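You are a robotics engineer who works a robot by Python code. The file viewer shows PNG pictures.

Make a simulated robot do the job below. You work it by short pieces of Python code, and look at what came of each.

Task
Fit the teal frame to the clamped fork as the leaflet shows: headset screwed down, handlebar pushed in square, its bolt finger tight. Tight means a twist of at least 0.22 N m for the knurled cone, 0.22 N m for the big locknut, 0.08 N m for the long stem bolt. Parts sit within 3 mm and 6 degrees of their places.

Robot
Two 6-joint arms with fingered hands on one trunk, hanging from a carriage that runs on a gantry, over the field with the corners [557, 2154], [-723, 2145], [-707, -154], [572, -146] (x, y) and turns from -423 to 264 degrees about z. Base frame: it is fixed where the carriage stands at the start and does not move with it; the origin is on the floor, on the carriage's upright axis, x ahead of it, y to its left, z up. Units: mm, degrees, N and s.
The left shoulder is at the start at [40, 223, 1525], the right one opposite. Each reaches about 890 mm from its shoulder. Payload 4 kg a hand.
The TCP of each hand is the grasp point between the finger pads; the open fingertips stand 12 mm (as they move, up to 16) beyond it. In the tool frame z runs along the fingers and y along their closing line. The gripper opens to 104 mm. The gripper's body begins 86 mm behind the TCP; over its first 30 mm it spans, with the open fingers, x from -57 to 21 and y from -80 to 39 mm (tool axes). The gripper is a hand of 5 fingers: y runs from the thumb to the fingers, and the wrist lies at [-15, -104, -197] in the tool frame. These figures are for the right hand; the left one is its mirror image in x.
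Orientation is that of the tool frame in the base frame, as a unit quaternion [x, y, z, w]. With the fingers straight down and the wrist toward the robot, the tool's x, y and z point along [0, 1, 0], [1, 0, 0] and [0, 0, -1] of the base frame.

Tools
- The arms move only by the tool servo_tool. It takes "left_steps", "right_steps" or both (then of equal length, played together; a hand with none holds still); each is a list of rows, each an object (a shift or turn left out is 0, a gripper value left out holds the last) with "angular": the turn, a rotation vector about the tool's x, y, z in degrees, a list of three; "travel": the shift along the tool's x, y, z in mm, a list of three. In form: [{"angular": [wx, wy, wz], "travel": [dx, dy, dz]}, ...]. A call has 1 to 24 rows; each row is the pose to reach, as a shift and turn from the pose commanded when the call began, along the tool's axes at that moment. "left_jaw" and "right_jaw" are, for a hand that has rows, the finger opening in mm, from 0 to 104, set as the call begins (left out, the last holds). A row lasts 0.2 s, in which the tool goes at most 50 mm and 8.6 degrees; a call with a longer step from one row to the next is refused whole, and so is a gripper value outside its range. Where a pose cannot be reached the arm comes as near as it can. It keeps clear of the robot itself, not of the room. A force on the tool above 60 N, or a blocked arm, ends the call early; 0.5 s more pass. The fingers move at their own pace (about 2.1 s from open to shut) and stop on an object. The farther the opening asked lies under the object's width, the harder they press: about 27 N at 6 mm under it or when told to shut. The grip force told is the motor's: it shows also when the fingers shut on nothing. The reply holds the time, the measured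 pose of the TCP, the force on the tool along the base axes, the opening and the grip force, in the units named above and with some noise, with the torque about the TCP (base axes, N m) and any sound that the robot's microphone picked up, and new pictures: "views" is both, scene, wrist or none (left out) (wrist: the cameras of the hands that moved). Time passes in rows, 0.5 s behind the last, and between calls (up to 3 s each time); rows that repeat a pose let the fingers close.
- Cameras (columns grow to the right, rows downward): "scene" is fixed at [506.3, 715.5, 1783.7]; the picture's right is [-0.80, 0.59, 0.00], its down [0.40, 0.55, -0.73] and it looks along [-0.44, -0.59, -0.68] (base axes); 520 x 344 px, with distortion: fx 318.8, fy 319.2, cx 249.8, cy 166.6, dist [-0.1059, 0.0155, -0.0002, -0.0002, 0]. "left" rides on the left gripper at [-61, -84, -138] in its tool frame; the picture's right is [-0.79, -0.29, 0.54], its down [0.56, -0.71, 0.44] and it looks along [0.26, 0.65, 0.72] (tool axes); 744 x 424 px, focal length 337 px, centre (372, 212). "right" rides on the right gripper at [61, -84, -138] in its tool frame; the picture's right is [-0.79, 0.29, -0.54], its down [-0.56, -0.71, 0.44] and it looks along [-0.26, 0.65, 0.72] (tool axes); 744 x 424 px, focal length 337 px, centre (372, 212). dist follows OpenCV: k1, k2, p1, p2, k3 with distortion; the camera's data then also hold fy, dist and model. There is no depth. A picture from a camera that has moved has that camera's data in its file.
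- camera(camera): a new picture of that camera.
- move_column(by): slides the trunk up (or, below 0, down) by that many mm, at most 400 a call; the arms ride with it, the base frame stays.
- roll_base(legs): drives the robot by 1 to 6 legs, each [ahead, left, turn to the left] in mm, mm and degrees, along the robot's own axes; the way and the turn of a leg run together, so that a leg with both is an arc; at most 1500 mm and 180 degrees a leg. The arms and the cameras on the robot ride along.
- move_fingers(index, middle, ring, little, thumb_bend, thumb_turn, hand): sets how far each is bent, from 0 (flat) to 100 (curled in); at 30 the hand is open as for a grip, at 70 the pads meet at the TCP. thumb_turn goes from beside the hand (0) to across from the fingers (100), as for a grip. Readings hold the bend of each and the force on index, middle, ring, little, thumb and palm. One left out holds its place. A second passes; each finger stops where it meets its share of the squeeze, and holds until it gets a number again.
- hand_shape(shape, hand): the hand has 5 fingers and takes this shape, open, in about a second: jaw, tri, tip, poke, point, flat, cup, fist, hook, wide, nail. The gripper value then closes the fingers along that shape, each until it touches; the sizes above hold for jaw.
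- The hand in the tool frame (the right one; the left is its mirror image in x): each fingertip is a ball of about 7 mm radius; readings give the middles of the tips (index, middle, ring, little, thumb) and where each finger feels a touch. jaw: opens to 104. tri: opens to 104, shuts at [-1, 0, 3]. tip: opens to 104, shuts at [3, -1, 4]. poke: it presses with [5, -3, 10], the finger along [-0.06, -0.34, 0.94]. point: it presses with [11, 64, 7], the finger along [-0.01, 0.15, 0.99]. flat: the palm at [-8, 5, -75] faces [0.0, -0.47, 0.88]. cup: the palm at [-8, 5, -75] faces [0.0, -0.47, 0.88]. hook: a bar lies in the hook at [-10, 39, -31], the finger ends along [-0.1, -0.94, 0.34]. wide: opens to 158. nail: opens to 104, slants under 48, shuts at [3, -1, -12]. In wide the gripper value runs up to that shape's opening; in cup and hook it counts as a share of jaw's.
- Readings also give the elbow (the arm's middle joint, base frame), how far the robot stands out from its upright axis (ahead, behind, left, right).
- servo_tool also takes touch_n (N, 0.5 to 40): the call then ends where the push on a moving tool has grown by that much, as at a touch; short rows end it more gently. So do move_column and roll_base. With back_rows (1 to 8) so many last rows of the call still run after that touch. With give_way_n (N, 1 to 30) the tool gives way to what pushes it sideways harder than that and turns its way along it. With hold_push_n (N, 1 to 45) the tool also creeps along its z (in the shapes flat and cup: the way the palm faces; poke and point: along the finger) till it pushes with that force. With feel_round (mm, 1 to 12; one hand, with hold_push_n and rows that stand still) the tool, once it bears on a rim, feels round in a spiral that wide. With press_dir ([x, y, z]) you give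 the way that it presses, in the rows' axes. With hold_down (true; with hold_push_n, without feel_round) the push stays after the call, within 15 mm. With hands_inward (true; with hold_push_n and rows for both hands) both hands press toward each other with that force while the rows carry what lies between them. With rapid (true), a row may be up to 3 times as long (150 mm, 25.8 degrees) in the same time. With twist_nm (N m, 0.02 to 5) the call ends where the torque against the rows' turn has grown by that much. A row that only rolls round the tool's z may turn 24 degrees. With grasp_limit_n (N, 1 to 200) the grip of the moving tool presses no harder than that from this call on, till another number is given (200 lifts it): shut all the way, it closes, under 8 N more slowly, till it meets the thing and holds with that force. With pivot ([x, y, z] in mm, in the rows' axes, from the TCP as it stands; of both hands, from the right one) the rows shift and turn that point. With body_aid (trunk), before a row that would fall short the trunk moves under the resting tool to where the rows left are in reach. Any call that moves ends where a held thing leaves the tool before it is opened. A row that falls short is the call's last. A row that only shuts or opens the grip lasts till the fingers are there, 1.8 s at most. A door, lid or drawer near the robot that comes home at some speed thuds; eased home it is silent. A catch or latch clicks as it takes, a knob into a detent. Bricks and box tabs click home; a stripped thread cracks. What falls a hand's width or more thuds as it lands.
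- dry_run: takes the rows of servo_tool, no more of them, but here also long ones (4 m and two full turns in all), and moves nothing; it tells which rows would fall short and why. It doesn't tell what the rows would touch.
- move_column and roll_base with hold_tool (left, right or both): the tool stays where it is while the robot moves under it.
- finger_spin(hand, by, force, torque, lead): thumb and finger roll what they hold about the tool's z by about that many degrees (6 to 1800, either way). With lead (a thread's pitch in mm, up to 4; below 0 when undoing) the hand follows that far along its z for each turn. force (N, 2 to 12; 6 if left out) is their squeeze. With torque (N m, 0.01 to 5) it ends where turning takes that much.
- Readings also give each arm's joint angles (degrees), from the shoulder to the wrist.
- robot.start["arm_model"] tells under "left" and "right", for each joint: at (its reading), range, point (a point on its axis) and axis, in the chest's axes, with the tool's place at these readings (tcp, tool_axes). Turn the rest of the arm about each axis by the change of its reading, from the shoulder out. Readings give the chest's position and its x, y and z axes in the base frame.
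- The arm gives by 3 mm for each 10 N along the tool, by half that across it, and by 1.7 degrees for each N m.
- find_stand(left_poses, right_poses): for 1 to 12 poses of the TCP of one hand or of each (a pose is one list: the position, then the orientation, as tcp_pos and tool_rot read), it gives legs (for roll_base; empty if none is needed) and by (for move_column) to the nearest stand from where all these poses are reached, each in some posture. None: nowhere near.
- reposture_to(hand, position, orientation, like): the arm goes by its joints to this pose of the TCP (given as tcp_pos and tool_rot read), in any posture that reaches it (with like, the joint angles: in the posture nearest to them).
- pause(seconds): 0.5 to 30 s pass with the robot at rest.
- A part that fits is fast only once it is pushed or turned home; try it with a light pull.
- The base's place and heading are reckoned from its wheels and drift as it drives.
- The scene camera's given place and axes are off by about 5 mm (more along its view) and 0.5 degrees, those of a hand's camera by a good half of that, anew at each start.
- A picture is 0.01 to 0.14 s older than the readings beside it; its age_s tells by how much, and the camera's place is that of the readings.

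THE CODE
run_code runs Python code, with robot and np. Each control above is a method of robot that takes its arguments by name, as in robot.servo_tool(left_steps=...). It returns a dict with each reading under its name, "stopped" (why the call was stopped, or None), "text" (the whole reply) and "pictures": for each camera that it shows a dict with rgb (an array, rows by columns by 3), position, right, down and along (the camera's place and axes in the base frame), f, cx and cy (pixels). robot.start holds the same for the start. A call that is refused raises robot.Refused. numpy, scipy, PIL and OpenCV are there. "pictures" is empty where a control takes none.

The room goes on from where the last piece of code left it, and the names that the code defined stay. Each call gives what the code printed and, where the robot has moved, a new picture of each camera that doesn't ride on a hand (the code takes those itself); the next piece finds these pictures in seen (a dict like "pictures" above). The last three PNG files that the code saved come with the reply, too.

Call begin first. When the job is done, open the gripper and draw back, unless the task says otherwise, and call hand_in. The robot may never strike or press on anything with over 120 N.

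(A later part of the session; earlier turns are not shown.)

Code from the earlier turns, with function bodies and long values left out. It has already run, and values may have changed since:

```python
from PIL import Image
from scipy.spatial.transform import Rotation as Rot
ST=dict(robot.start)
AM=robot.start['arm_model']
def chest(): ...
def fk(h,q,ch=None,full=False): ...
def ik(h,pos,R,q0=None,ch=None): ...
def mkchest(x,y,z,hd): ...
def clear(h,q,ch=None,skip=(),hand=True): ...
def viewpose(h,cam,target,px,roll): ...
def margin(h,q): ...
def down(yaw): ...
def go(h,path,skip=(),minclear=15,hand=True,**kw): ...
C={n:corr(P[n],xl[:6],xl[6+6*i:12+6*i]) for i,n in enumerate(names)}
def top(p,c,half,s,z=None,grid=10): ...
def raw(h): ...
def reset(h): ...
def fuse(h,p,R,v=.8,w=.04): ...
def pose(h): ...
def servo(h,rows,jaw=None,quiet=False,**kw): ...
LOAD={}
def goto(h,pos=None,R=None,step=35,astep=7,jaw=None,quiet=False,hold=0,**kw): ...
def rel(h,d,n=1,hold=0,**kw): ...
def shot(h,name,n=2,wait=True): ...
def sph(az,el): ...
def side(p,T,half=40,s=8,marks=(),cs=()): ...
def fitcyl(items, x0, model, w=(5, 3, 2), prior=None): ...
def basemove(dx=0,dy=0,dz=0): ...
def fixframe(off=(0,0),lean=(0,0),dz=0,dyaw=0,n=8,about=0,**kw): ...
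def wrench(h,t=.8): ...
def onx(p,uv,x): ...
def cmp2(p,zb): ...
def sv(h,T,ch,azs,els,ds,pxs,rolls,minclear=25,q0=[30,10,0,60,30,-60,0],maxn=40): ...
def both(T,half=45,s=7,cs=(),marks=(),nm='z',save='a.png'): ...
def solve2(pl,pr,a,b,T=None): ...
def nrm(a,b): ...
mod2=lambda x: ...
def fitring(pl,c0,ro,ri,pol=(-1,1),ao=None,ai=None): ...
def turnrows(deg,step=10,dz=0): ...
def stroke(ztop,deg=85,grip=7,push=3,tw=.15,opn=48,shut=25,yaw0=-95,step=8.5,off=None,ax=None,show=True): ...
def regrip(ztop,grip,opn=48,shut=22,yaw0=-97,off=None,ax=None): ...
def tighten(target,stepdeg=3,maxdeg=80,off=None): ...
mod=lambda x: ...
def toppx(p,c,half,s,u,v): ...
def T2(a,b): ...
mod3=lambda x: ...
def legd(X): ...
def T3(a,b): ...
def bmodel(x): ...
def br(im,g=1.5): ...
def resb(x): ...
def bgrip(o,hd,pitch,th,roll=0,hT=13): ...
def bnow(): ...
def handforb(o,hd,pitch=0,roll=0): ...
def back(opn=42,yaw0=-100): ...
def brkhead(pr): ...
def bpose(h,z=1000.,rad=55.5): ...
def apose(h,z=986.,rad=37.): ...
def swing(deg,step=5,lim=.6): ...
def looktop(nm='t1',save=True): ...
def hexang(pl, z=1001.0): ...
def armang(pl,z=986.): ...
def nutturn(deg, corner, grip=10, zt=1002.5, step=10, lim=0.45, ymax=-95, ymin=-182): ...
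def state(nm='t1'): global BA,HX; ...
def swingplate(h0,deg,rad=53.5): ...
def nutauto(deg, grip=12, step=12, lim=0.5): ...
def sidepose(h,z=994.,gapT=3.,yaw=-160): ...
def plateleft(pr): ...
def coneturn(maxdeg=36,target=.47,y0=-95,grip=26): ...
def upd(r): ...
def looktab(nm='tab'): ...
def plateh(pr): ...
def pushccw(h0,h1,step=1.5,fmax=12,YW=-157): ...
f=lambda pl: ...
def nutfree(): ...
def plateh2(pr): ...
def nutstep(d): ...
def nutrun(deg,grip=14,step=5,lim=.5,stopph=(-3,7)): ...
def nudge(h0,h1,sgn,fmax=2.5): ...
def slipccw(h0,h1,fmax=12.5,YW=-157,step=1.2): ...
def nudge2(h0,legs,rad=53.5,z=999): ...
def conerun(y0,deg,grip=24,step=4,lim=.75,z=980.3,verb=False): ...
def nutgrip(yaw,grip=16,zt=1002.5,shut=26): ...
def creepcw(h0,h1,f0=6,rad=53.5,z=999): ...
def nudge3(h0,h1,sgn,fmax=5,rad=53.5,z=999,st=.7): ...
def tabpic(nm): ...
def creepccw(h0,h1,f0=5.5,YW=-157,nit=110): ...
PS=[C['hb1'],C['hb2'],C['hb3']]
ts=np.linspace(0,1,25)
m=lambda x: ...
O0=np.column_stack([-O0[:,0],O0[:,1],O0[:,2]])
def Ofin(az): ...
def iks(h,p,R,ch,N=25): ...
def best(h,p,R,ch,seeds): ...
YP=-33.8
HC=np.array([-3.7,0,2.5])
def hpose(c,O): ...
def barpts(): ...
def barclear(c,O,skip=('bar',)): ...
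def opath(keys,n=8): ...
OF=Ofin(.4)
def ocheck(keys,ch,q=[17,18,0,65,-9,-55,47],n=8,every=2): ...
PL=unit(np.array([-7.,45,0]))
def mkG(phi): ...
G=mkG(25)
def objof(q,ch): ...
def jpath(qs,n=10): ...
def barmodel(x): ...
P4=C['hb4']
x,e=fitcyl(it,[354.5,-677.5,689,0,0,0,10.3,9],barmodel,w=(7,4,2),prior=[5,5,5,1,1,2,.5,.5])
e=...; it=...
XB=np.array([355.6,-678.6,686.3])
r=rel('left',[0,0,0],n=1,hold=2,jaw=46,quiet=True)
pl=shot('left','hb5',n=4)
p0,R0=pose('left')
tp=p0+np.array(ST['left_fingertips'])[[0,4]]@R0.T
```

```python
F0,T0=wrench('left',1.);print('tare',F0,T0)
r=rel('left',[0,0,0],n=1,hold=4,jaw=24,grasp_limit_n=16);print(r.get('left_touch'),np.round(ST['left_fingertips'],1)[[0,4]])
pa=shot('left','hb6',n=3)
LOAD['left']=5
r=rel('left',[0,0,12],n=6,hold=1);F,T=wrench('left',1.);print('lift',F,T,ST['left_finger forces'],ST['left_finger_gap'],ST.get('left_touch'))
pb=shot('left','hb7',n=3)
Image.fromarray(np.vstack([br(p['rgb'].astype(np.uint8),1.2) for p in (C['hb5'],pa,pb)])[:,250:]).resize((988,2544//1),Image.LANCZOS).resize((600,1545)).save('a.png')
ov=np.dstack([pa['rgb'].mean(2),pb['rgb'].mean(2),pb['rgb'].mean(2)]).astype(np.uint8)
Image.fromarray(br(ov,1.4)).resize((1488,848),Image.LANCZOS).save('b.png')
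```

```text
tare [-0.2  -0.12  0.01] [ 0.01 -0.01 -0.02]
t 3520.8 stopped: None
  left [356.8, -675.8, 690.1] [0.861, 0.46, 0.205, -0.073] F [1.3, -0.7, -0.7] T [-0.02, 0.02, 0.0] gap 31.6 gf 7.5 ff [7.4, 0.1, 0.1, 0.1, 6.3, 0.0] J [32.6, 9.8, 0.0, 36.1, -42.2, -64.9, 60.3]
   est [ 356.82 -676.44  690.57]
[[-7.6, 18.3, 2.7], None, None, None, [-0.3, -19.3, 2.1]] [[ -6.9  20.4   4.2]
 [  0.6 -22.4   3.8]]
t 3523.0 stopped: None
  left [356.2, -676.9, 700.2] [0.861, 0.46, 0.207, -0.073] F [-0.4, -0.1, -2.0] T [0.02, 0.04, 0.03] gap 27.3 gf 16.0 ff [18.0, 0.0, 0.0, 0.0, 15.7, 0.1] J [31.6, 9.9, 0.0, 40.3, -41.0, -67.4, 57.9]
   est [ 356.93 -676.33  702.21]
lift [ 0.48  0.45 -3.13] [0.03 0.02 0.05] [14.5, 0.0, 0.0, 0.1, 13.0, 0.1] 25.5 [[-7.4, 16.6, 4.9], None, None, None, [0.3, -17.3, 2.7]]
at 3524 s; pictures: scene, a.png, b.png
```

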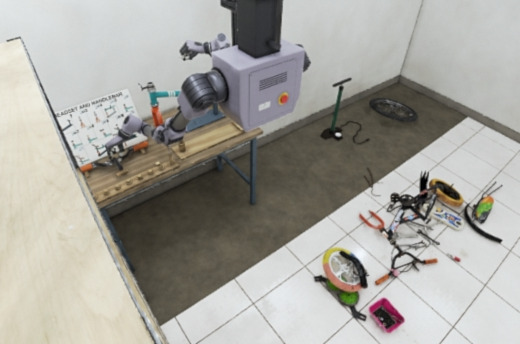

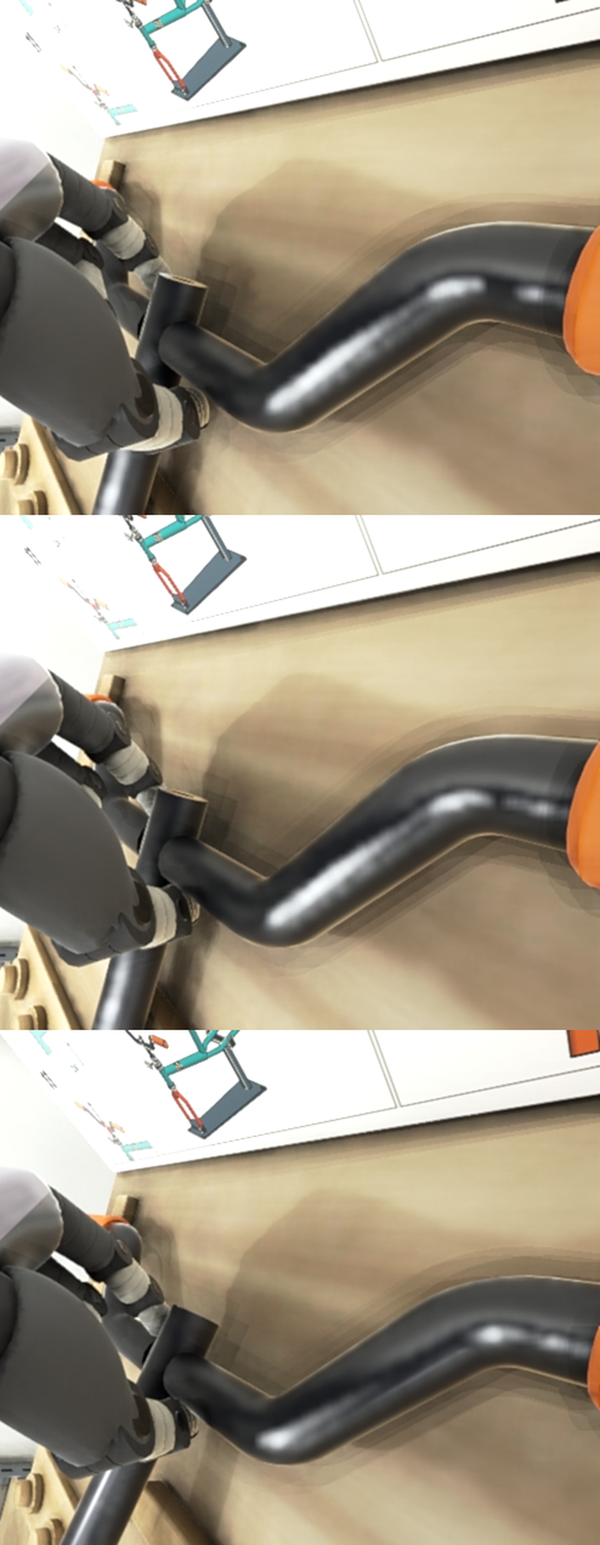

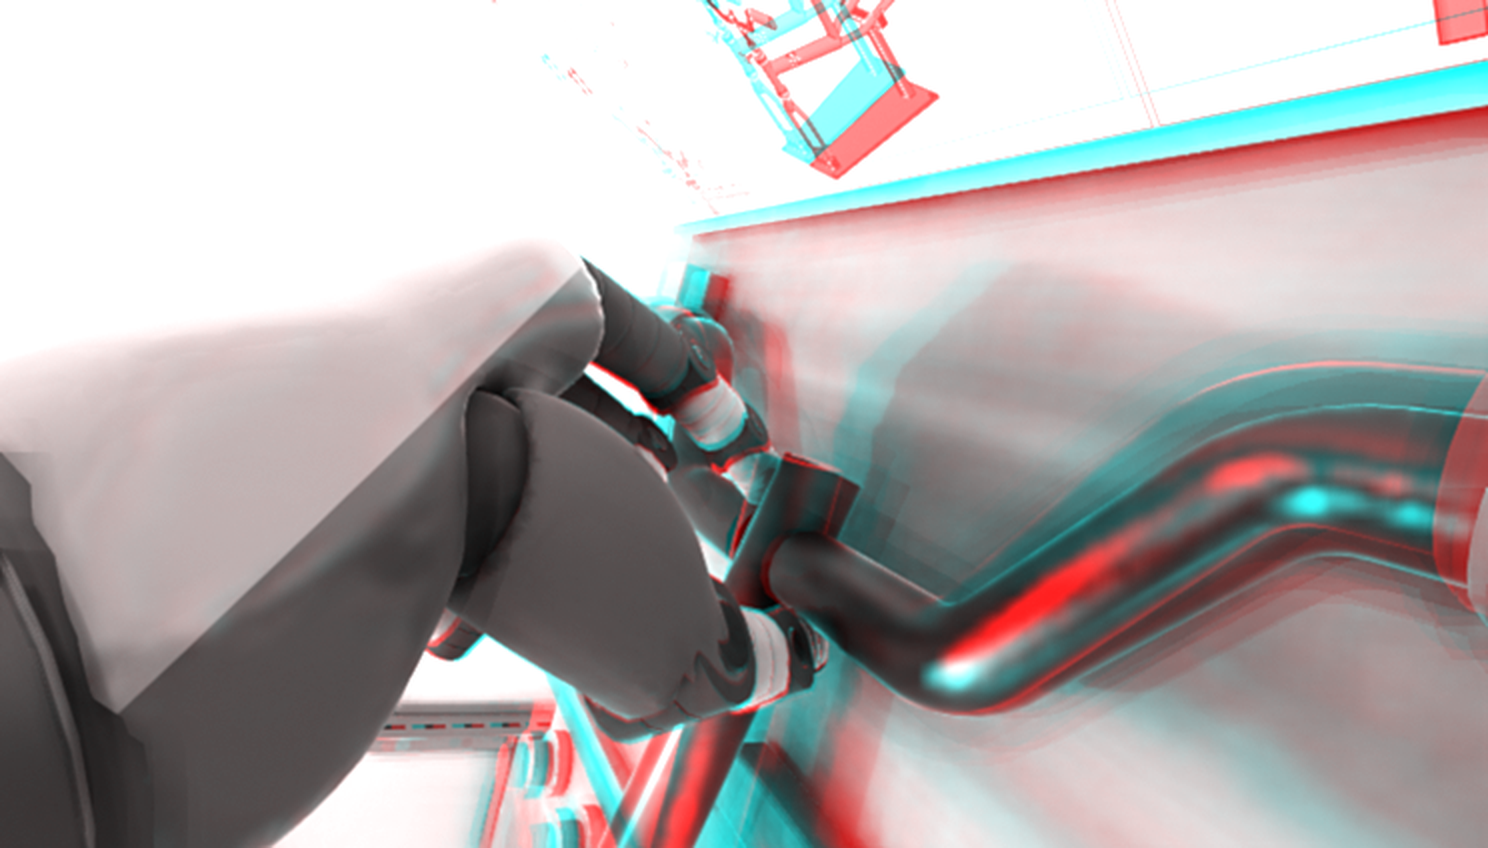

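```python
def objfit(p,c,O,show=None):
    def model(x):
        cc=c+x[:3];Oo=Rot.from_rotvec(np.radians(x[3:6])).as_matrix()@O;b,u=Oo[:,0],Oo[:,1]
        return cc,Oo
    return model
print(wrench('left',1.),ST['left_finger_gap'],ST['left_finger forces'])
pc=shot('left','hb8',n=3)
r=rel('left',[0,0,10],n=6,hold=1,quiet=True);F,T=wrench('left',1.);print('lift',F,T,ST['left_finger forces'],ST['left_finger_gap'],ST.get('left_touch'))
pd=shot('left','hb9',n=3)
ov=lambda a,b: br(np.dstack([a['rgb'].mean(2),b['rgb'].mean(2),b['rgb'].mean(2)]).astype(np.uint8),1.4)
Image.fromarray(np.vstack([ov(pb,pc),ov(pc,pd)])).resize((1302,1484),Image.LANCZOS).save('b.png')
```

```text
(array([ 0.54,  0.52, -2.78]), array([ 0.05,  0.06, -0.04])) 25.4 [10.4, 0.0, 0.0, 0.0, 8.7, 0.0]
t 3527.8 stopped: stopped in row 7 (left hand): the held thing left the tool; the commanded pose is now the measured one
  left [356.4, -679.0, 713.0] [0.86, 0.461, 0.205, -0.071] F [0.4, -0.8, -0.1] T [0.0, 0.0, 0.01] gap 21.6 gf 0.1 ff [0.0, 0.0, 0.0, 0.2, 0.1, 0.0] J [31.1, 10.0, 0.0, 43.3, -40.2, -69.1, 56.1]
   est [ 356.4 -679.   713. ]
   >> ['stopped in row 7 (left hand): the held thing left the tool; the commanded pose is now the measured one']
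lift [-0.06  0.04 -0.06] [0.03 0.01 0.02] [0.0, 0.2, 0.0, 0.0, 0.1, 0.0] 21.7 [[-6.9, 17.5, 4.8], None, None, None, [-1.3, -19.0, 3.3]]
at 3529 s; pictures: scene, b.png
```

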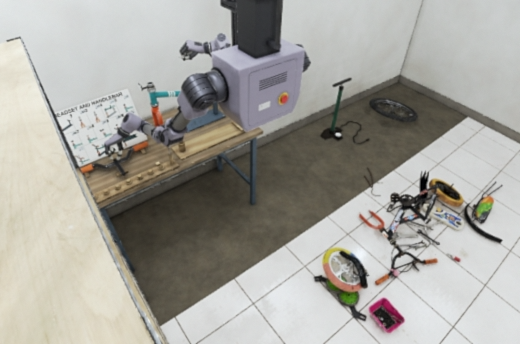

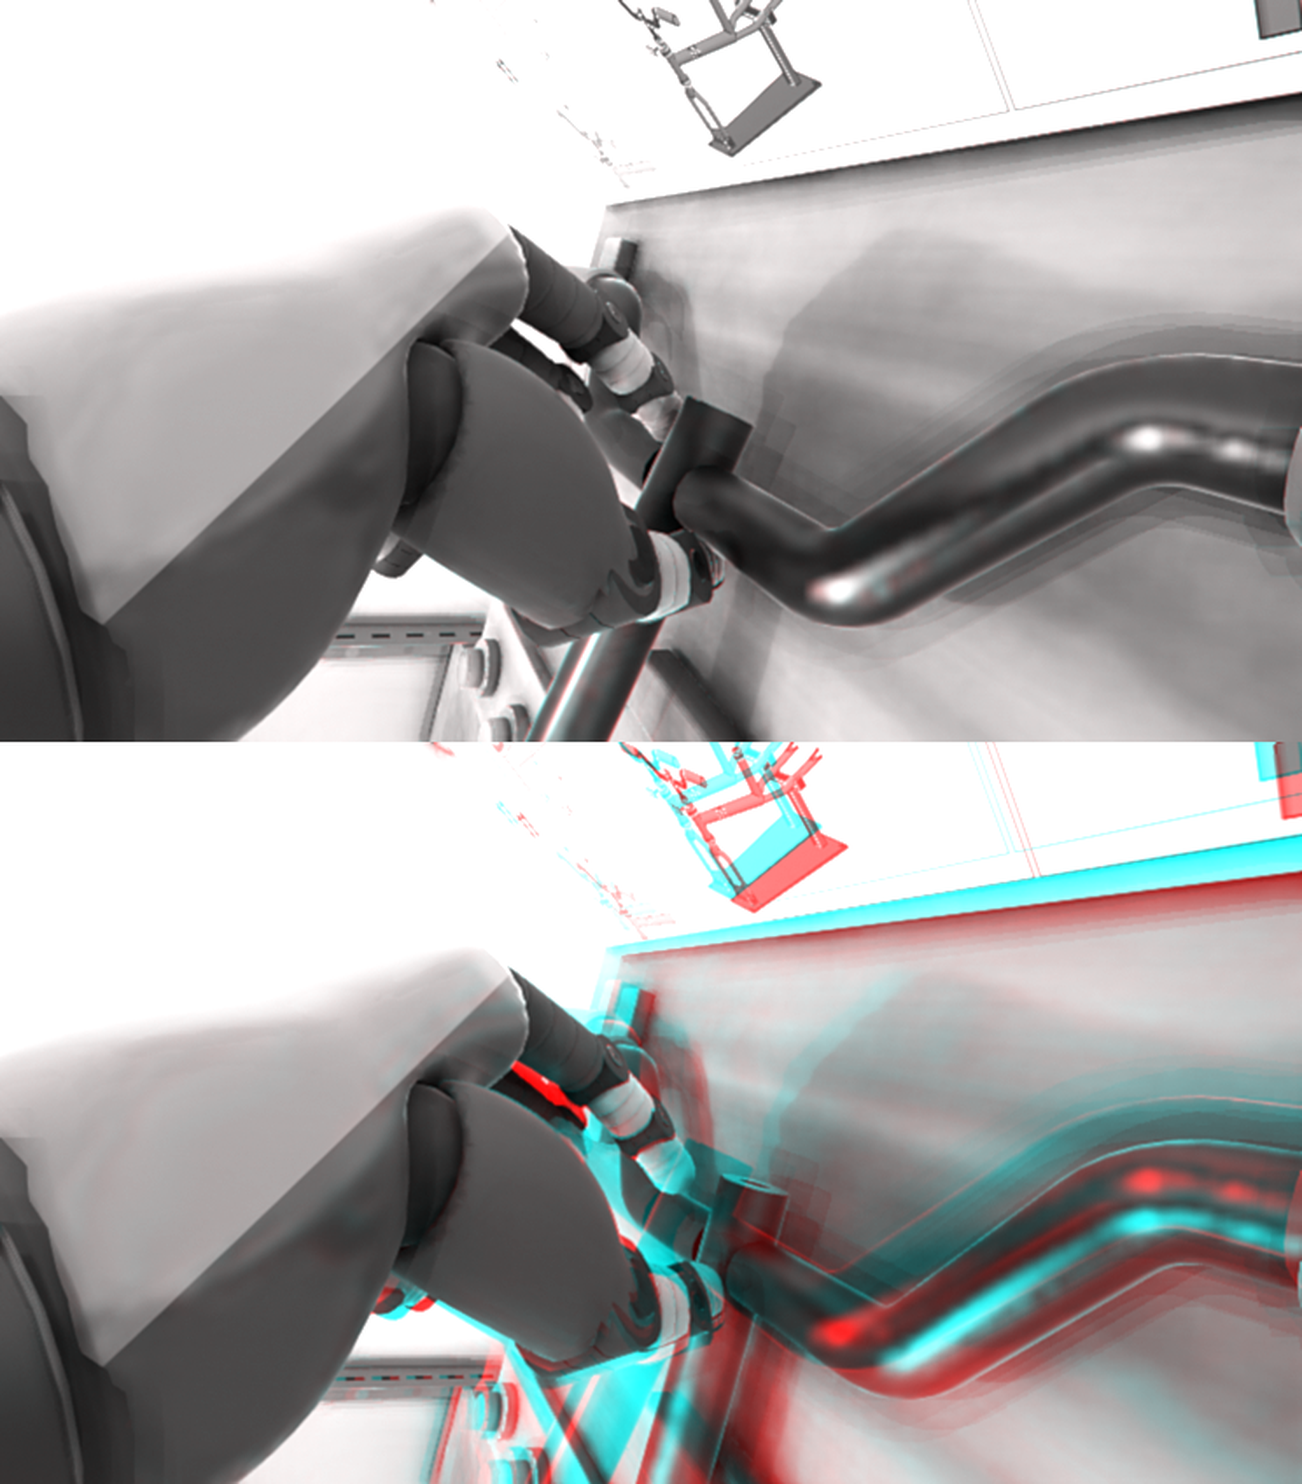

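```python
LOAD['left']=0
r=rel('left',[0,0,25],n=4,hold=1,jaw=62,quiet=True)
r=upd(robot.hand_shape(shape='tri',hand='left'))
r=rel('left',[0,0,0],n=1,hold=4,jaw=62,quiet=True);print(np.round(ST['left_fingertips'],1))
for k in range(3): upd(robot.pause(seconds=.5));fuse('left',*raw('left'))
pl=shot('left','hc1',n=4)
r=go('left',[(np.array([390,-620,790.]),down(-80))],step=25)
p2=shot('left','hc2',n=4)
Image.fromarray(np.hstack([br(top(pl,XB+[0,20,0],90,4.3),1.3),br(top(p2,XB+[0,20,0],90,4.3),1.3)])).save('b.png')
Image.fromarray(p2['rgb'].astype(np.uint8)).resize((1488,848),Image.LANCZOS).save('a.png')
def fitbar(P4,P2,x0):
    it=[(P2,0,ts,sg) for sg in (1,-1)]+[(P4,0,ts[:9],1),(P4,0,ts[:9],-1),(P4,3,ts[::3],1),(P4,3,ts[::3],-1)]*2+[(p,k,ts,sg) for p in (P4,P2) for sg in (1,-1) for k in (1,2)]
    x,e=fitcyl(it,x0,barmodel,w=(9,5,2),prior=[5,5,1,.3,.3,3,.3,.3]);print(x.round(2),e);return x
x=fitbar(pl,p2,[*XB,0,0,0,10.2,9.1])
```

```text
[[ -9.1  37.9   4.8]
 [ 10.4  37.7   4.3]
 [ 26.2  -6.8 -55.1]
 [ 42.1  -8.6 -62.6]
 [  0.3 -38.6   3.4]]
check left err 0.0 margin 37 dq 18 clear (30, 'bar', 'f0') q [ -1.  45.   0.  94.  36. -56.  16.]
t 3537.7 stopped: None
  left [389.6, -617.9, 791.3] [0.996, 0.086, 0.001, -0.001] F [0.4, 0.6, -0.1] T [-0.02, -0.01, -0.02] gap 61.6 gf 0.0 ff [0.0, 0.1, 0.0, 0.1, 0.1, 0.1] J [-1.1, 45.6, 0.0, 94.7, 36.1, -56.5, 15.8]
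[ 355.18 -677.91  685.91    1.     -1.3     2.01   10.2     4.27] 0.19926543148993292
at 3538 s; pictures: scene, b.png, a.png
```

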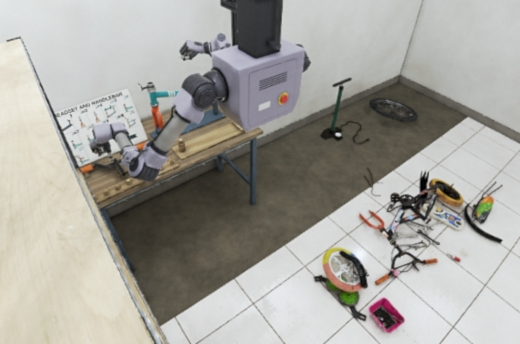

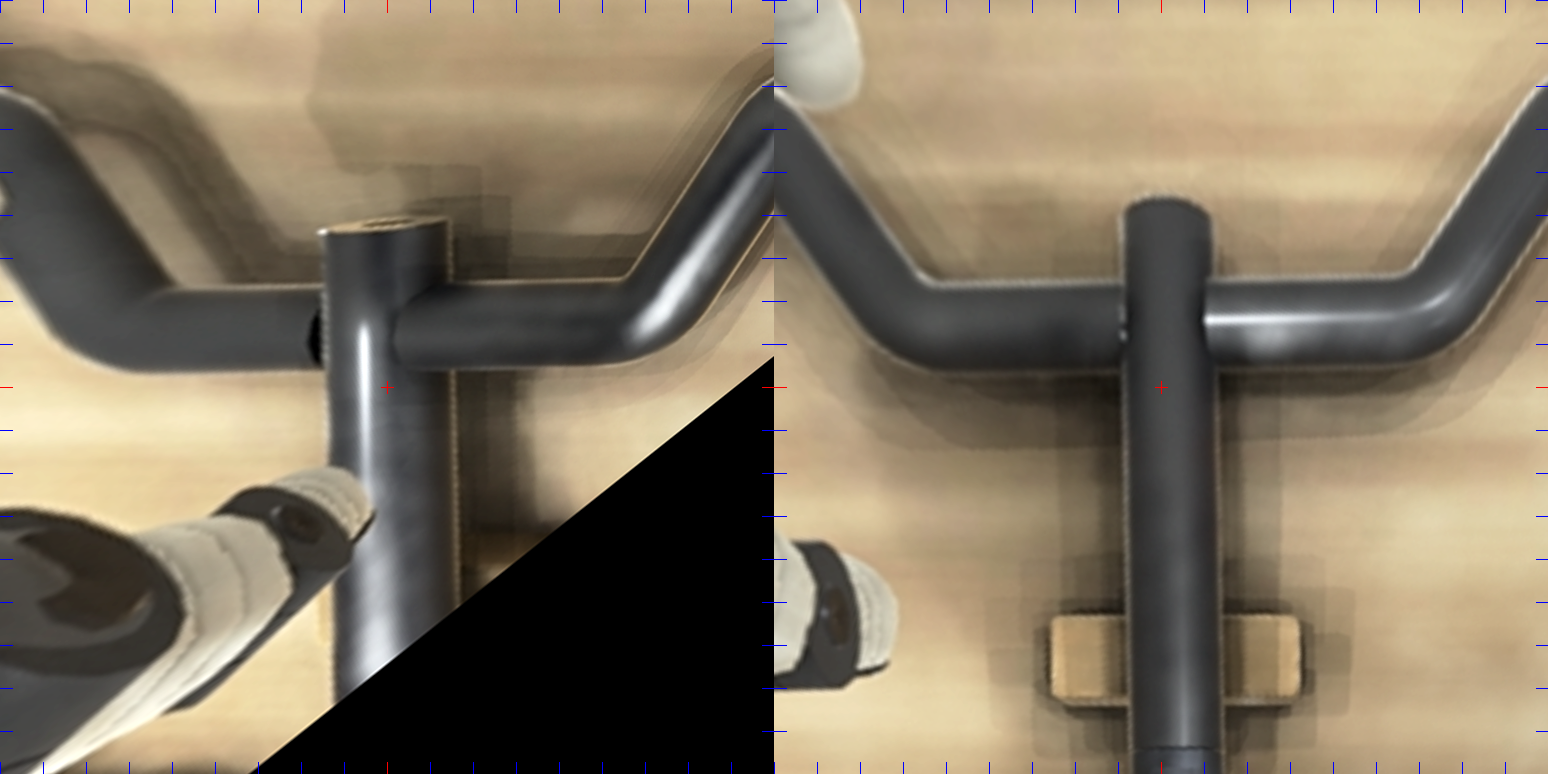

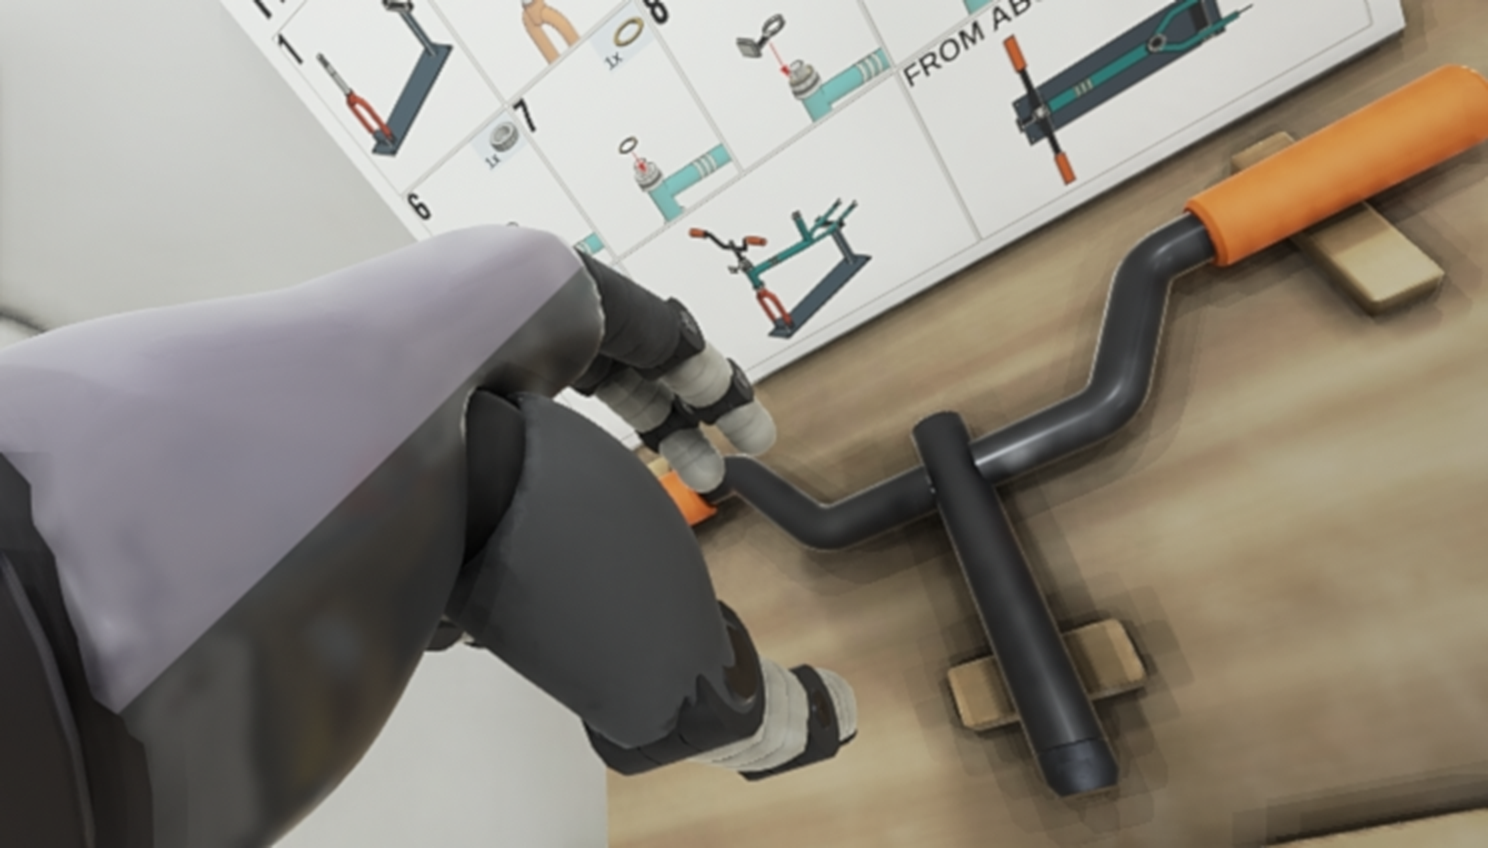

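```python
print(O0, XB, OF, G, HC, YP, PL)
print(pose('left'))
```

```text
[[-1.  0.  0.]
 [-0. -1.  0.]
 [-0.  0.  1.]] [ 355.6 -678.6  686.3] [[-0.01  0.    1.  ]
 [ 1.    0.    0.01]
 [ 0.    1.    0.  ]] [[-0.49 -0.82 -0.29]
 [-0.76  0.57 -0.31]
 [ 0.42  0.06 -0.91]] [-3.7  0.   2.5] -33.8 [-0.15  0.99  0.  ]
(array([ 389.93, -618.72,  790.93]), array([[ 0.98,  0.17,  0.  ],
       [ 0.17, -0.98,  0.  ],
       [ 0.  , -0.  , -1.  ]]))
at 3538 s; pictures: none, as the robot has not moved
```

```python
q=shot('left','hd0')
from PIL import Image
Image.fromarray(q['rgb']).resize((1488,848),Image.LANCZOS).save('a.png')
r=robot.camera(camera='scene');Image.fromarray(r['pictures']['scene']['rgb']).resize((1040,688),Image.LANCZOS).save('b.png')
print(ST['left_joints'] if 'left_joints' in ST else [k for k in ST])
```

```text
['stopped', 'text', 'clock', 'left_tcp_pos', 'left_tool_rot', 'left_ft_force', 'left_wrist_torque', 'left_finger_gap', 'left_gripper_force', 'left_shape', 'left_bend', 'left_finger forces', 'left_fingertips', 'left_joint angles', 'left_elbow', 'right_tcp_pos', 'right_tool_rot', 'right_ft_force', 'right_wrist_torque', 'right_finger_gap', 'right_gripper_force', 'right_shape', 'right_bend', 'right_finger forces', 'right_fingertips', 'right_joint angles', 'right_elbow', 'trunk travel left (down, up)', 'robot x, y, heading', 'stands out', 'chest position', 'chest axes', 'pictures', 'arm_model', "left joints allow a turn about the tool's z of", 'left hand out of reach, approached as far as the arm can', 'left_mean force', 'right_mean force', 'left_touch', 'stopped in row 11 (left hand)', "right joints allow a turn about the tool's z of", 'stopped in row 20 (left hand)', 'stopped in row 14 (left hand)', 'right hand out of reach, approached as far as the arm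 can', 'right_touch', 'heard', 'stopped in row 10 (right hand)', 'stopped in row 7 (right hand)', 'stopped in row 4 (right hand)', 'stopped in row 3 (right hand)', 'stopped in row 6 (left hand)', 'stopped in row 15 (left hand)', 'stopped in row 12 (left hand)', 'stopped in row 21 (left hand)', 'stopped in row 10 (left hand)', 'stopped in row 13 (left hand)', 'stopped in row 5 (left hand)', 'stopped in row 3 (left hand)', 'stopped in row 7 (left hand)']
at 3539 s; pictures: scene, a.png, b.png
```

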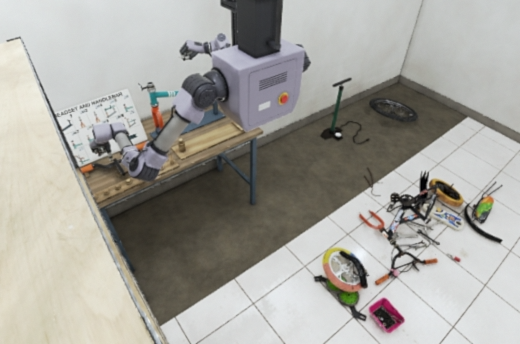

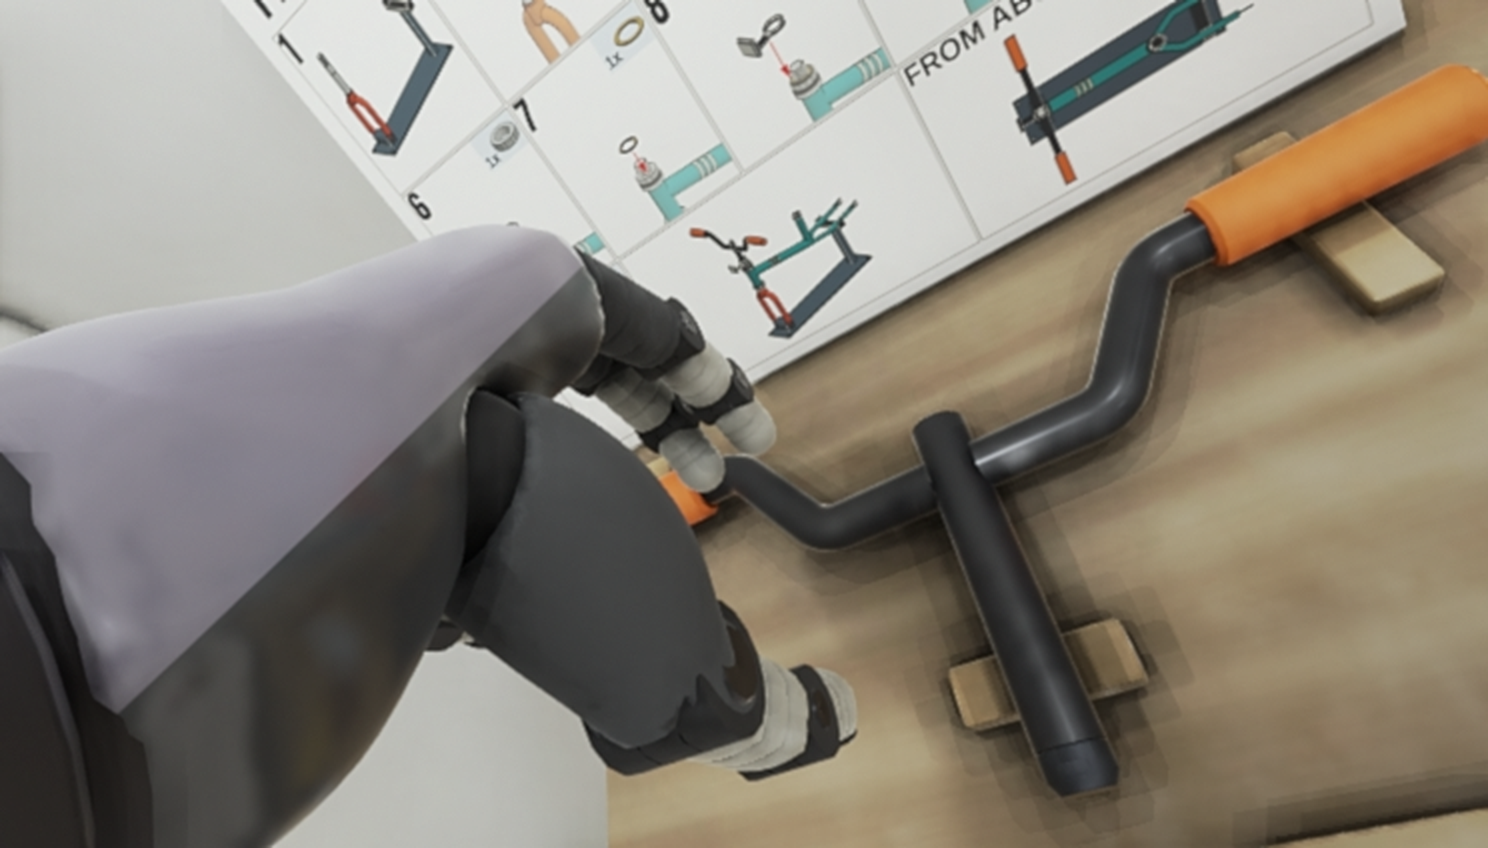

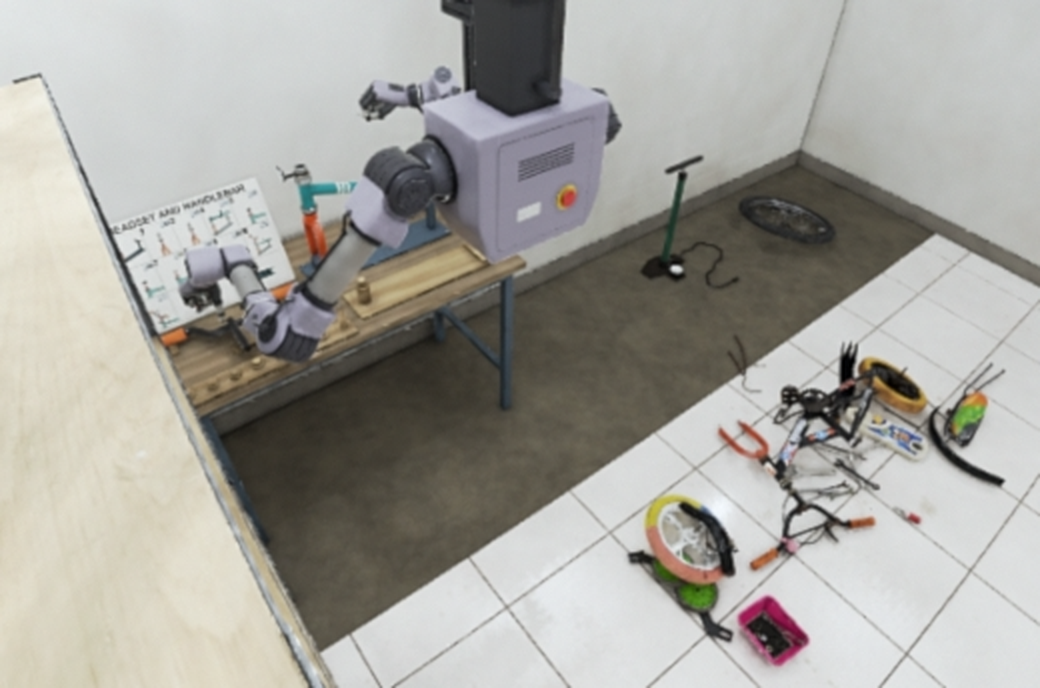

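```python
TR={}
for shp in ('tri','jaw'):
    upd(robot.hand_shape(shape=shp,hand='left'))
    TR[shp]=[]
    for g in (70,56,44,32,20):
        r=servo('left',[{}]*2,jaw=g,quiet=True);upd(robot.pause(seconds=.5))
        T=np.array(ST['left_fingertips']);TR[shp].append((g,T));print(shp,g,ST['left_finger_gap'],T.round(1).tolist(),ST['left_bend'])
```

```text
tri 70 70.0 [[-9.0, 42.1, 3.8], [10.6, 42.0, 4.0], [26.2, -6.8, -55.1], [42.1, -8.6, -62.6], [-0.5, -43.7, 3.2]] [43.0, 43.0, 95.0, 96.0, 43.0, 99.0]
tri 56 55.5 [[-8.7, 34.8, 3.6], [10.3, 34.6, 4.0], [26.2, -6.8, -55.1], [42.1, -8.6, -62.6], [0.1, -35.8, 3.0]] [49.0, 49.0, 95.0, 96.0, 49.0, 100.0]
tri 44 43.7 [[-8.4, 28.8, 4.3], [10.3, 29.3, 3.6], [26.2, -6.8, -55.1], [42.1, -8.6, -62.6], [-0.3, -29.6, 2.7]] [53.0, 53.0, 95.0, 96.0, 53.0, 100.0]
tri 32 30.8 [[-7.8, 23.5, 4.1], [9.7, 22.8, 3.7], [26.1, -7.3, -55.0], [42.0, -10.2, -62.1], [0.0, -23.9, 3.1]] [57.0, 58.0, 95.0, 96.0, 58.0, 100.0]
tri 20 21.1 [[-6.8, 17.7, 4.3], [10.4, 17.5, 4.2], [26.1, -7.3, -55.0], [42.2, -10.4, -61.0], [-0.2, -17.9, 3.4]] [62.0, 62.0, 95.0, 96.0, 62.0, 100.0]
jaw 70 69.9 [[-9.6, 41.3, 4.2], [9.8, 42.0, 3.8], [30.6, 42.2, -0.4], [52.5, 42.3, -13.4], [0.2, -43.5, 2.9]] [43.0, 43.0, 43.0, 43.0, 44.0, 99.0]
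jaw 56 56.8 [[-8.6, 35.4, 4.7], [10.4, 35.5, 3.3], [29.2, 34.3, 0.1], [50.2, 34.6, -11.4], [-0.2, -36.2, 2.4]] [49.0, 48.0, 49.0, 49.0, 48.0, 100.0]
jaw 44 43.7 [[-8.4, 29.0, 4.3], [9.4, 29.1, 4.4], [27.6, 29.6, 1.5], [48.9, 30.2, -11.2], [0.0, -30.5, 2.7]] [53.0, 53.0, 53.0, 53.0, 53.0, 100.0]
jaw 32 32.5 [[-7.9, 22.7, 3.4], [9.9, 22.8, 4.1], [28.2, 23.9, 0.5], [48.3, 24.9, -12.2], [0.1, -24.0, 3.0]] [58.0, 58.0, 57.0, 58.0, 57.0, 100.0]
jaw 20 20.2 [[-7.2, 17.1, 3.4], [10.2, 16.9, 4.5], [26.9, 17.6, 1.1], [47.3, 18.5, -11.8], [0.9, -18.2, 2.7]] [62.0, 62.0, 62.0, 62.0, 62.0, 100.0]
at 3558 s; pictures: scene
```

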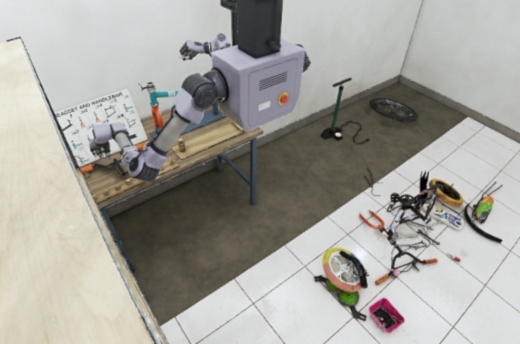

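```python
YP=-77.;G=O0.T@down(YP);HC=np.array([13.2,2,-1.])
print(chest()[0])
for z in (1130,1180,1230,1280,1330):
    ch=mkchest(chest()[0][0],chest()[0][1],z,-89.6)
    print('z',z)
    for nm,c,O in (('pick',XB,O0),('above',np.array([56.3,-774.1,1130]),Ofin(.4)),('home',np.array([56.3,-774.1,1045]),Ofin(.4))):
        for s in iks('left',*hpose(c,O),ch,12):
            print('  ',nm,s.round(),round(margin('left',s)),clear('left',s,ch,('bar','bench') if nm=='pick' else ('bar',),hand=False))
print(np.array(AM['left']['range']))
```

```text
[-148.2 -135.5 1228. ]
z 1130
   pick [ 13.  30.   0.  87.  22. -64.  12.] 51 (104, 'parts', 'palm')
   above [ 54.  14.   0.  45. -46.  85. 114.] 30 (49, 'brk', 'wrist')
   above [ 52.  23.   0.  64. 139. -76. -51.] 25 (49, 'brk', 'wrist')
   home [ 51.  13.   0.  33. -46.  93. 103.] 22 (-3, 'brk', 'palm')
   home [ 49.  22.   0.  53. 140. -85. -60.] 24 (-3, 'brk', 'palm')
z 1180
   pick [ 13.  26.   0.  79.  20. -56.   9.] 49 (104, 'parts', 'palm')
   above [ 52.  13.   0.  39. -46.  89. 108.] 26 (49, 'brk', 'wrist')
   above [ 50.  23.   0.  59. 140. -81. -56.] 24 (49, 'brk', 'wrist')
   home [ 50.  21.   0.  43. 139. -92. -67.] 23 (-3, 'brk', 'palm')
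   home [ 54.  12.   0.  19. -48. 101.  94.] 14 (-3, 'brk', 'palm')
z 1230
   pick [ 15.  23.   0.  68.  19. -48.   6.] 46 (104, 'parts', 'palm')
   pick [  16.   35.    0.   55. -139.   41.  169.] 3 (104, 'parts', 'palm')
   above [ 52.  13.   0.  30. -47.  95. 101.] 20 (49, 'brk', 'wrist')
   above [ 49.  22.   0.  51. 140. -87. -62.] 24 (49, 'brk', 'wrist')
z 1280
   pick [ 19.  21.   0.  55.  20. -39.   1.] 44 (104, 'parts', 'palm')
   pick [  20.   31.    0.   40. -134.   31.  157.] 15 (104, 'parts', 'palm')
   above [ 51.  20.   0.  38. 138. -95. -70.] 20 (49, 'brk', 'wrist')
   above [ 57.  12.   0.   9. -50. 106.  89.] 7 (49, 'brk', 'wrist')
z 1330
   pick [ 27.  19.   0.  33.  25. -26. -10.] 31 (104, 'parts', 'palm')
   pick [  32.   25.    0.    9. -102.   17.  115.] 7 (104, 'parts', 'palm')
[[ -66.  170.]
 [ -23.  147.]
 [   0.    0.]
 [   2.  144.]
 [-164.  164.]
 [-115.  115.]
 [-172.  172.]]
at 3558 s; pictures: none, as the robot has not moved
```

```python
cx,cy=chest()[0][:2]
ch=mkchest(cx,cy,1168,-89.6)
OF=Ofin(.4)
qa,_=ik('left',*hpose(XB,O0),[13,26,0,79,20,-56,9],ch)
qb,_=ik('left',*hpose(np.array([345,-640,930.]),O0),qa,ch)
qd,_=ik('left',*hpose(np.array([56.3,-774.1,1135]),OF),[50,23,0,59,140,-81,-56],ch)
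qc,_=ik('left',*hpose(np.array([110,-740,1160]),OF),qd,ch)
qe,e=ik('left',*hpose(np.array([56.3,-774.1,1040]),OF),qd,ch)
print(qa.round(),qb.round(),qc.round(),qd.round(),qe.round(),e)
for q in jpath([qb,qc],12):
    c,O=objof(q,ch);print(c.round(),q.round(),clear('left',q,ch,('bar',),hand=False),barclear(c,O),'u',O[:,1].round(2),'b',O[:,0].round(2))
print(ST['right_joint angles'],pose('right')[0],C['t4']['position'] if 't4' in C else '')
print(np.array(fk('left',qd,ch,True)[2]).round())
L=sv('right',[56.3,-774.1,1040],ch,[100,120,140,165,185],[0,12],[230,320],[(500,150),(520,250)],[-40,0,40],q0=ST['right_joint angles'])
```

```text
[ 13.  27.   0.  81.  21. -58.  10.] [ 15.  51.   0. 115.  40. -88.  30.] [ 47.  31.   0.  67. 148. -77. -50.] [ 50.  23.   0.  61. 140. -79. -54.] [ 50.  21.   0.  44. 140. -91. -66.] 4.210709936364447e-13
[ 323. -650.  915.] [ 18.  49.   0. 111.  49. -87.  23.] (113, 'shelf', 'upper') (76, 'brk') u [-0.14 -0.99 -0.03] b [-0.99  0.13  0.11]
[ 298. -661.  907.] [ 21.  48.   0. 107.  58. -86.  17.] (119, 'shelf', 'upper') (81, 'brk') u [-0.27 -0.96 -0.02] b [-0.94  0.26  0.22]
[ 271. -671.  905.] [ 23.  46.   0. 103.  67. -85.  10.] (126, 'shelf', 'upper') (61, 'leaf') u [-0.4  -0.92  0.04] b [-0.86  0.39  0.32]
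[ 242. -682.  911.] [ 26.  44.   0.  99.  76. -85.   3.] (134, 'shelf', 'upper') (31, 'leaf') u [-0.51 -0.85  0.14] b [-0.76  0.51  0.4 ]
[ 213. -692.  923.] [ 28.  43.   0.  95.  85. -84.  -3.] (119, 'brk', 'palm') (10, 'leaf') u [-0.58 -0.77  0.26] b [-0.63  0.63  0.46]
[ 185. -701.  942.] [ 31.  41.   0.  91.  94. -83. -10.] (98, 'brk', 'palm') (-2, 'leaf') u [-0.61 -0.68  0.4 ] b [-0.5   0.73  0.47]
[ 160. -710.  968.] [ 34.  40.   0.  87. 103. -82. -17.] (79, 'brk', 'palm') (-4, 'leaf') u [-0.6  -0.58  0.55] b [-0.36  0.81  0.46]
[ 139. -718.  999.] [ 36.  38.   0.  83. 112. -81. -23.] (68, 'brk', 'palm') (7, 'leaf') u [-0.55 -0.46  0.7 ] b [-0.23  0.88  0.4 ]
[ 122. -725. 1036.] [ 39.  36.   0.  79. 121. -80. -30.] (68, 'brk', 'palm') (7, 'brk') u [-0.45 -0.34  0.82] b [-0.13  0.94  0.32]
[ 112. -731. 1075.] [ 42.  35.   0.  75. 130. -79. -37.] (78, 'brk', 'palm') (29, 'brk') u [-0.33 -0.23  0.92] b [-0.05  0.97  0.22]
[ 107. -736. 1117.] [ 44.  33.   0.  71. 139. -78. -43.] (98, 'brk', 'palm') (20, 'brk') u [-0.17 -0.11  0.98] b [-0.01  0.99  0.11]
[ 110. -740. 1160.] [ 47.  31.   0.  67. 148. -77. -50.] (113, 'brk', 'palm') (30, 'brk') u [0. 0. 1.] b [-0.01  1.    0.  ]
[42.1, -5.5, 0.0, 84.8, 70.5, -72.0, -64.5] [-139.8  -806.9  1069.72] [-269.27 -684.66 1070.82]
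[[   4. -174. 1168.]
 [  75. -174. 1168.]
 [ 116. -247. 1107.]
 [ 211. -436.  988.]
 [ 241. -534.  999.]
 [ 252. -751. 1031.]
 [ 209. -758. 1063.]]
at 3558 s; pictures: none, as the robot has not moved
```

```python
ch=mkchest(cx,cy,1178,-89.6)
Os=[objof(q,ch)[1] for q in jpath([qb,qc],4)]
CP=[(XB,O0),(np.array([350,-650,900.]),O0),(np.array([305,-650,1010.]),Os[0]),(np.array([250,-670,1090.]),Os[1]),(np.array([175,-705,1160.]),Os[2]),(np.array([105,-745,1175.]),OF),(np.array([56.3,-774.1,1150.]),OF),(np.array([56.3,-774.1,1076.]),OF)]
ocheck(CP,ch,qa,n=4,every=2)
import io,contextlib
res=[]
for az in (95,110,125,140,165,185):
  best=None
  for el in (-8,5,15):
    for d in (230,300,380):
      for px in ((450,120),(560,200),(600,300),(300,80)):
        for roll in (-90,-45,0,45,90):
            p,R=viewpose('right',np.array([56.3,-774.1,1030])+d*sph(az,el),[56.3,-774.1,1030],px,roll)
            q,e=ik('right',p,R,ST['right_joint angles'],ch)
            if e<1 and margin('right',q)>5 and q[3]>22 and q[1]>-10 and abs(q[5])>15:
                c=clear('right',q,ch)
                if c[0]>25: res.append((az,el,d,px,roll,p,R,q,c))
print(len(res))
for i,r in enumerate(res[:60]): print(i,r[:5],r[5].round(),r[7].round(),r[8])
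```

```text
[ 353. -664.  793.] [ 11.  35.   0.  98.  26. -72.  17.] 0.0 (170, 'leaf', 'palm') (82, 'fork')
[ 350. -650.  900.] [ 14.  46.   0. 110.  35. -84.  26.] 0.0 (127, 'shelf', 'upper') (87, 'frame')
[ 328. -650.  955.] [ 19.  57.   0. 110.  61. -83.  22.] 0.0 (85, 'shelf', 'upper') (81, 'brk')
[ 305. -650. 1010.] [ 29.  59.   0. 105.  80. -88.  14.] 0.0 (79, 'shelf', 'upper') (116, 'brk')
[ 278. -660. 1050.] [ 35.  59.   0.  98.  95. -87.   6.] 0.0 (80, 'shelf', 'upper') (103, 'leaf')
[ 250. -670. 1090.] [ 43.  55.   0.  90. 107. -90.  -2.] 0.0 (98, 'shelf', 'upper') (98, 'leaf')
[ 212. -688. 1125.] [ 45.  51.   0.  85. 117. -85. -10.] 0.0 (114, 'shelf', 'upper') (129, 'brk')
[ 175. -705. 1160.] [ 48.  45.   0.  79. 126. -82. -20.] 0.0 (146, 'shelf', 'upper') (116, 'wall')
[ 140. -725. 1168.] [ 46.  39.   0.  75. 137. -76. -34.] 0.0 (163, 'brk', 'palm') (76, 'brk')
[ 105. -745. 1175.] [ 48.  31.   0.  67. 146. -77. -50.] 0.0 (116, 'brk', 'wrist') (44, 'brk')
[  81. -760. 1162.] [ 49.  27.   0.  64. 143. -78. -52.] 0.0 (87, 'brk', 'wrist') (37, 'brk')
[  56. -774. 1150.] [ 50.  23.   0.  61. 140. -78. -54.] 0.0 (60, 'brk', 'wrist') (22, 'fork')
[  56. -774. 1113.] [ 49.  22.   0.  57. 140. -82. -58.] 0.0 (40, 'brk', 'palm') (-15, 'fork')
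[  56. -774. 1076.] [ 49.  21.   0.  50. 140. -87. -62.] 0.0 (22, 'brk', 'palm') (-24, 'fork')
25
0 (165, -8, 380, (300, 80), -90) [-198. -773. 1069.] [  25.   -3.    0.  111.   73.  -60. -125.] (63, 'frame', 'f4')
1 (165, 5, 380, (450, 120), 0) [-180. -745.  971.] [  50.   -6.    0.   81.   57. -108.  -59.] (26, 'frame', 'f2')
2 (165, 5, 380, (560, 200), 90) [-145. -624. 1056.] [  41.   -2.    0.   74.  115. -101.    2.] (38, 'frame', 'palm')
3 (165, 5, 380, (600, 300), 90) [-145. -626. 1084.] [  44.   -2.    0.   70.  123. -101.  -12.] (36, 'frame', 'wrist')
4 (165, 5, 380, (300, 80), -90) [-183. -777. 1123.] [  36.   -9.    0.  113.   55.  -77. -114.] (115, 'frame', 'f4')
5 (165, 5, 380, (300, 80), -45) [-197. -807. 1056.] [ 43.  -5.   0.  98.  53. -82. -74.] (69, 'frame', 'f4')
6 (165, 5, 380, (300, 80), 90) [-162. -648.  978.] [ 31.   1.   0.  94.  83. -96.  42.] (32, 'frame', 'palm')
7 (165, 15, 380, (450, 120), 90) [-146. -638. 1058.] [  40.   -1.    0.   89.   94. -101.   32.] (51, 'frame', 'palm')
8 (165, 15, 380, (560, 200), 90) [-137. -626. 1096.] [  44.   -3.    0.   81.  108. -100.   15.] (71, 'frame', 'wrist')
9 (165, 15, 380, (600, 300), 90) [-133. -630. 1124.] [ 47.  -3.   0.  76. 116. -98.   2.] (71, 'frame', 'wrist')
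10 (165, 15, 380, (300, 80), -45) [-189. -809. 1097.] [ 53. -10.   0.  95.  42. -93. -72.] (110, 'frame', 'f4')
11 (165, 15, 380, (300, 80), 0) [-201. -781. 1029.] [  53.   -5.    0.   85.   49. -100.  -35.] (61, 'frame', 'f4')
12 (165, 15, 380, (300, 80), 90) [-167. -647. 1021.] [  36.   -0.    0.   99.   77. -105.   55.] (52, 'frame', 'palm')
13 (185, -8, 380, (450, 120), -90) [-168. -873. 1031.] [  46.   -3.    0.   76.   71.  -72. -155.] (26, 'frame', 'palm')
14 (185, -8, 380, (450, 120), -45) [-159. -873.  965.] [  67.   -3.    0.   38.   68.  -86. -130.] (28, 'frame', 'f0')
15 (185, -8, 380, (300, 80), -90) [-183. -860. 1069.] [  52.    4.    0.   63.  100.  -76. -147.] (71, 'frame', 'palm')
16 (185, 5, 300, (300, 80), -90) [ -88. -852. 1116.] [  57.   -9.    0.   71.   75.  -78. -136.] (62, 'frame', 'cam')
17 (185, 5, 300, (300, 80), -45) [ -91. -885. 1049.] [  77.   -8.    0.   30.   71.  -77. -110.] (62, 'frame', 'cam')
18 (185, 5, 380, (450, 120), -90) [-162. -873. 1083.] [  53.   -7.    0.   79.   56.  -82. -149.] (81, 'frame', 'palm')
19 (185, 5, 380, (450, 120), -45) [-168. -873. 1017.] [  71.   -6.    0.   45.   54.  -93. -122.] (56, 'frame', 'f4')
20 (185, 5, 380, (300, 80), -90) [-168. -859. 1123.] [  58.    0.    0.   71.   84.  -81. -136.] (123, 'frame', 'cam')
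21 (185, 5, 380, (300, 80), -45) [-171. -892. 1056.] [  80.   -1.    0.   26.   75.  -82. -114.] (102, 'frame', 'f4')
22 (185, 15, 380, (450, 120), -45) [-167. -873. 1058.] [  78.  -10.    0.   42.   43.  -97. -120.] (85, 'frame', 'f4')
23 (185, 15, 380, (300, 80), -90) [-148. -857. 1162.] [  65.   -4.    0.   71.   72.  -87. -130.] (160, 'frame', 'cam')
24 (185, 15, 380, (300, 80), -45) [-162. -891. 1097.] [  84.   -4.    0.   29.   63.  -85. -107.] (122, 'wall', 'f3')
at 3558 s; pictures: none, as the robot has not moved
```

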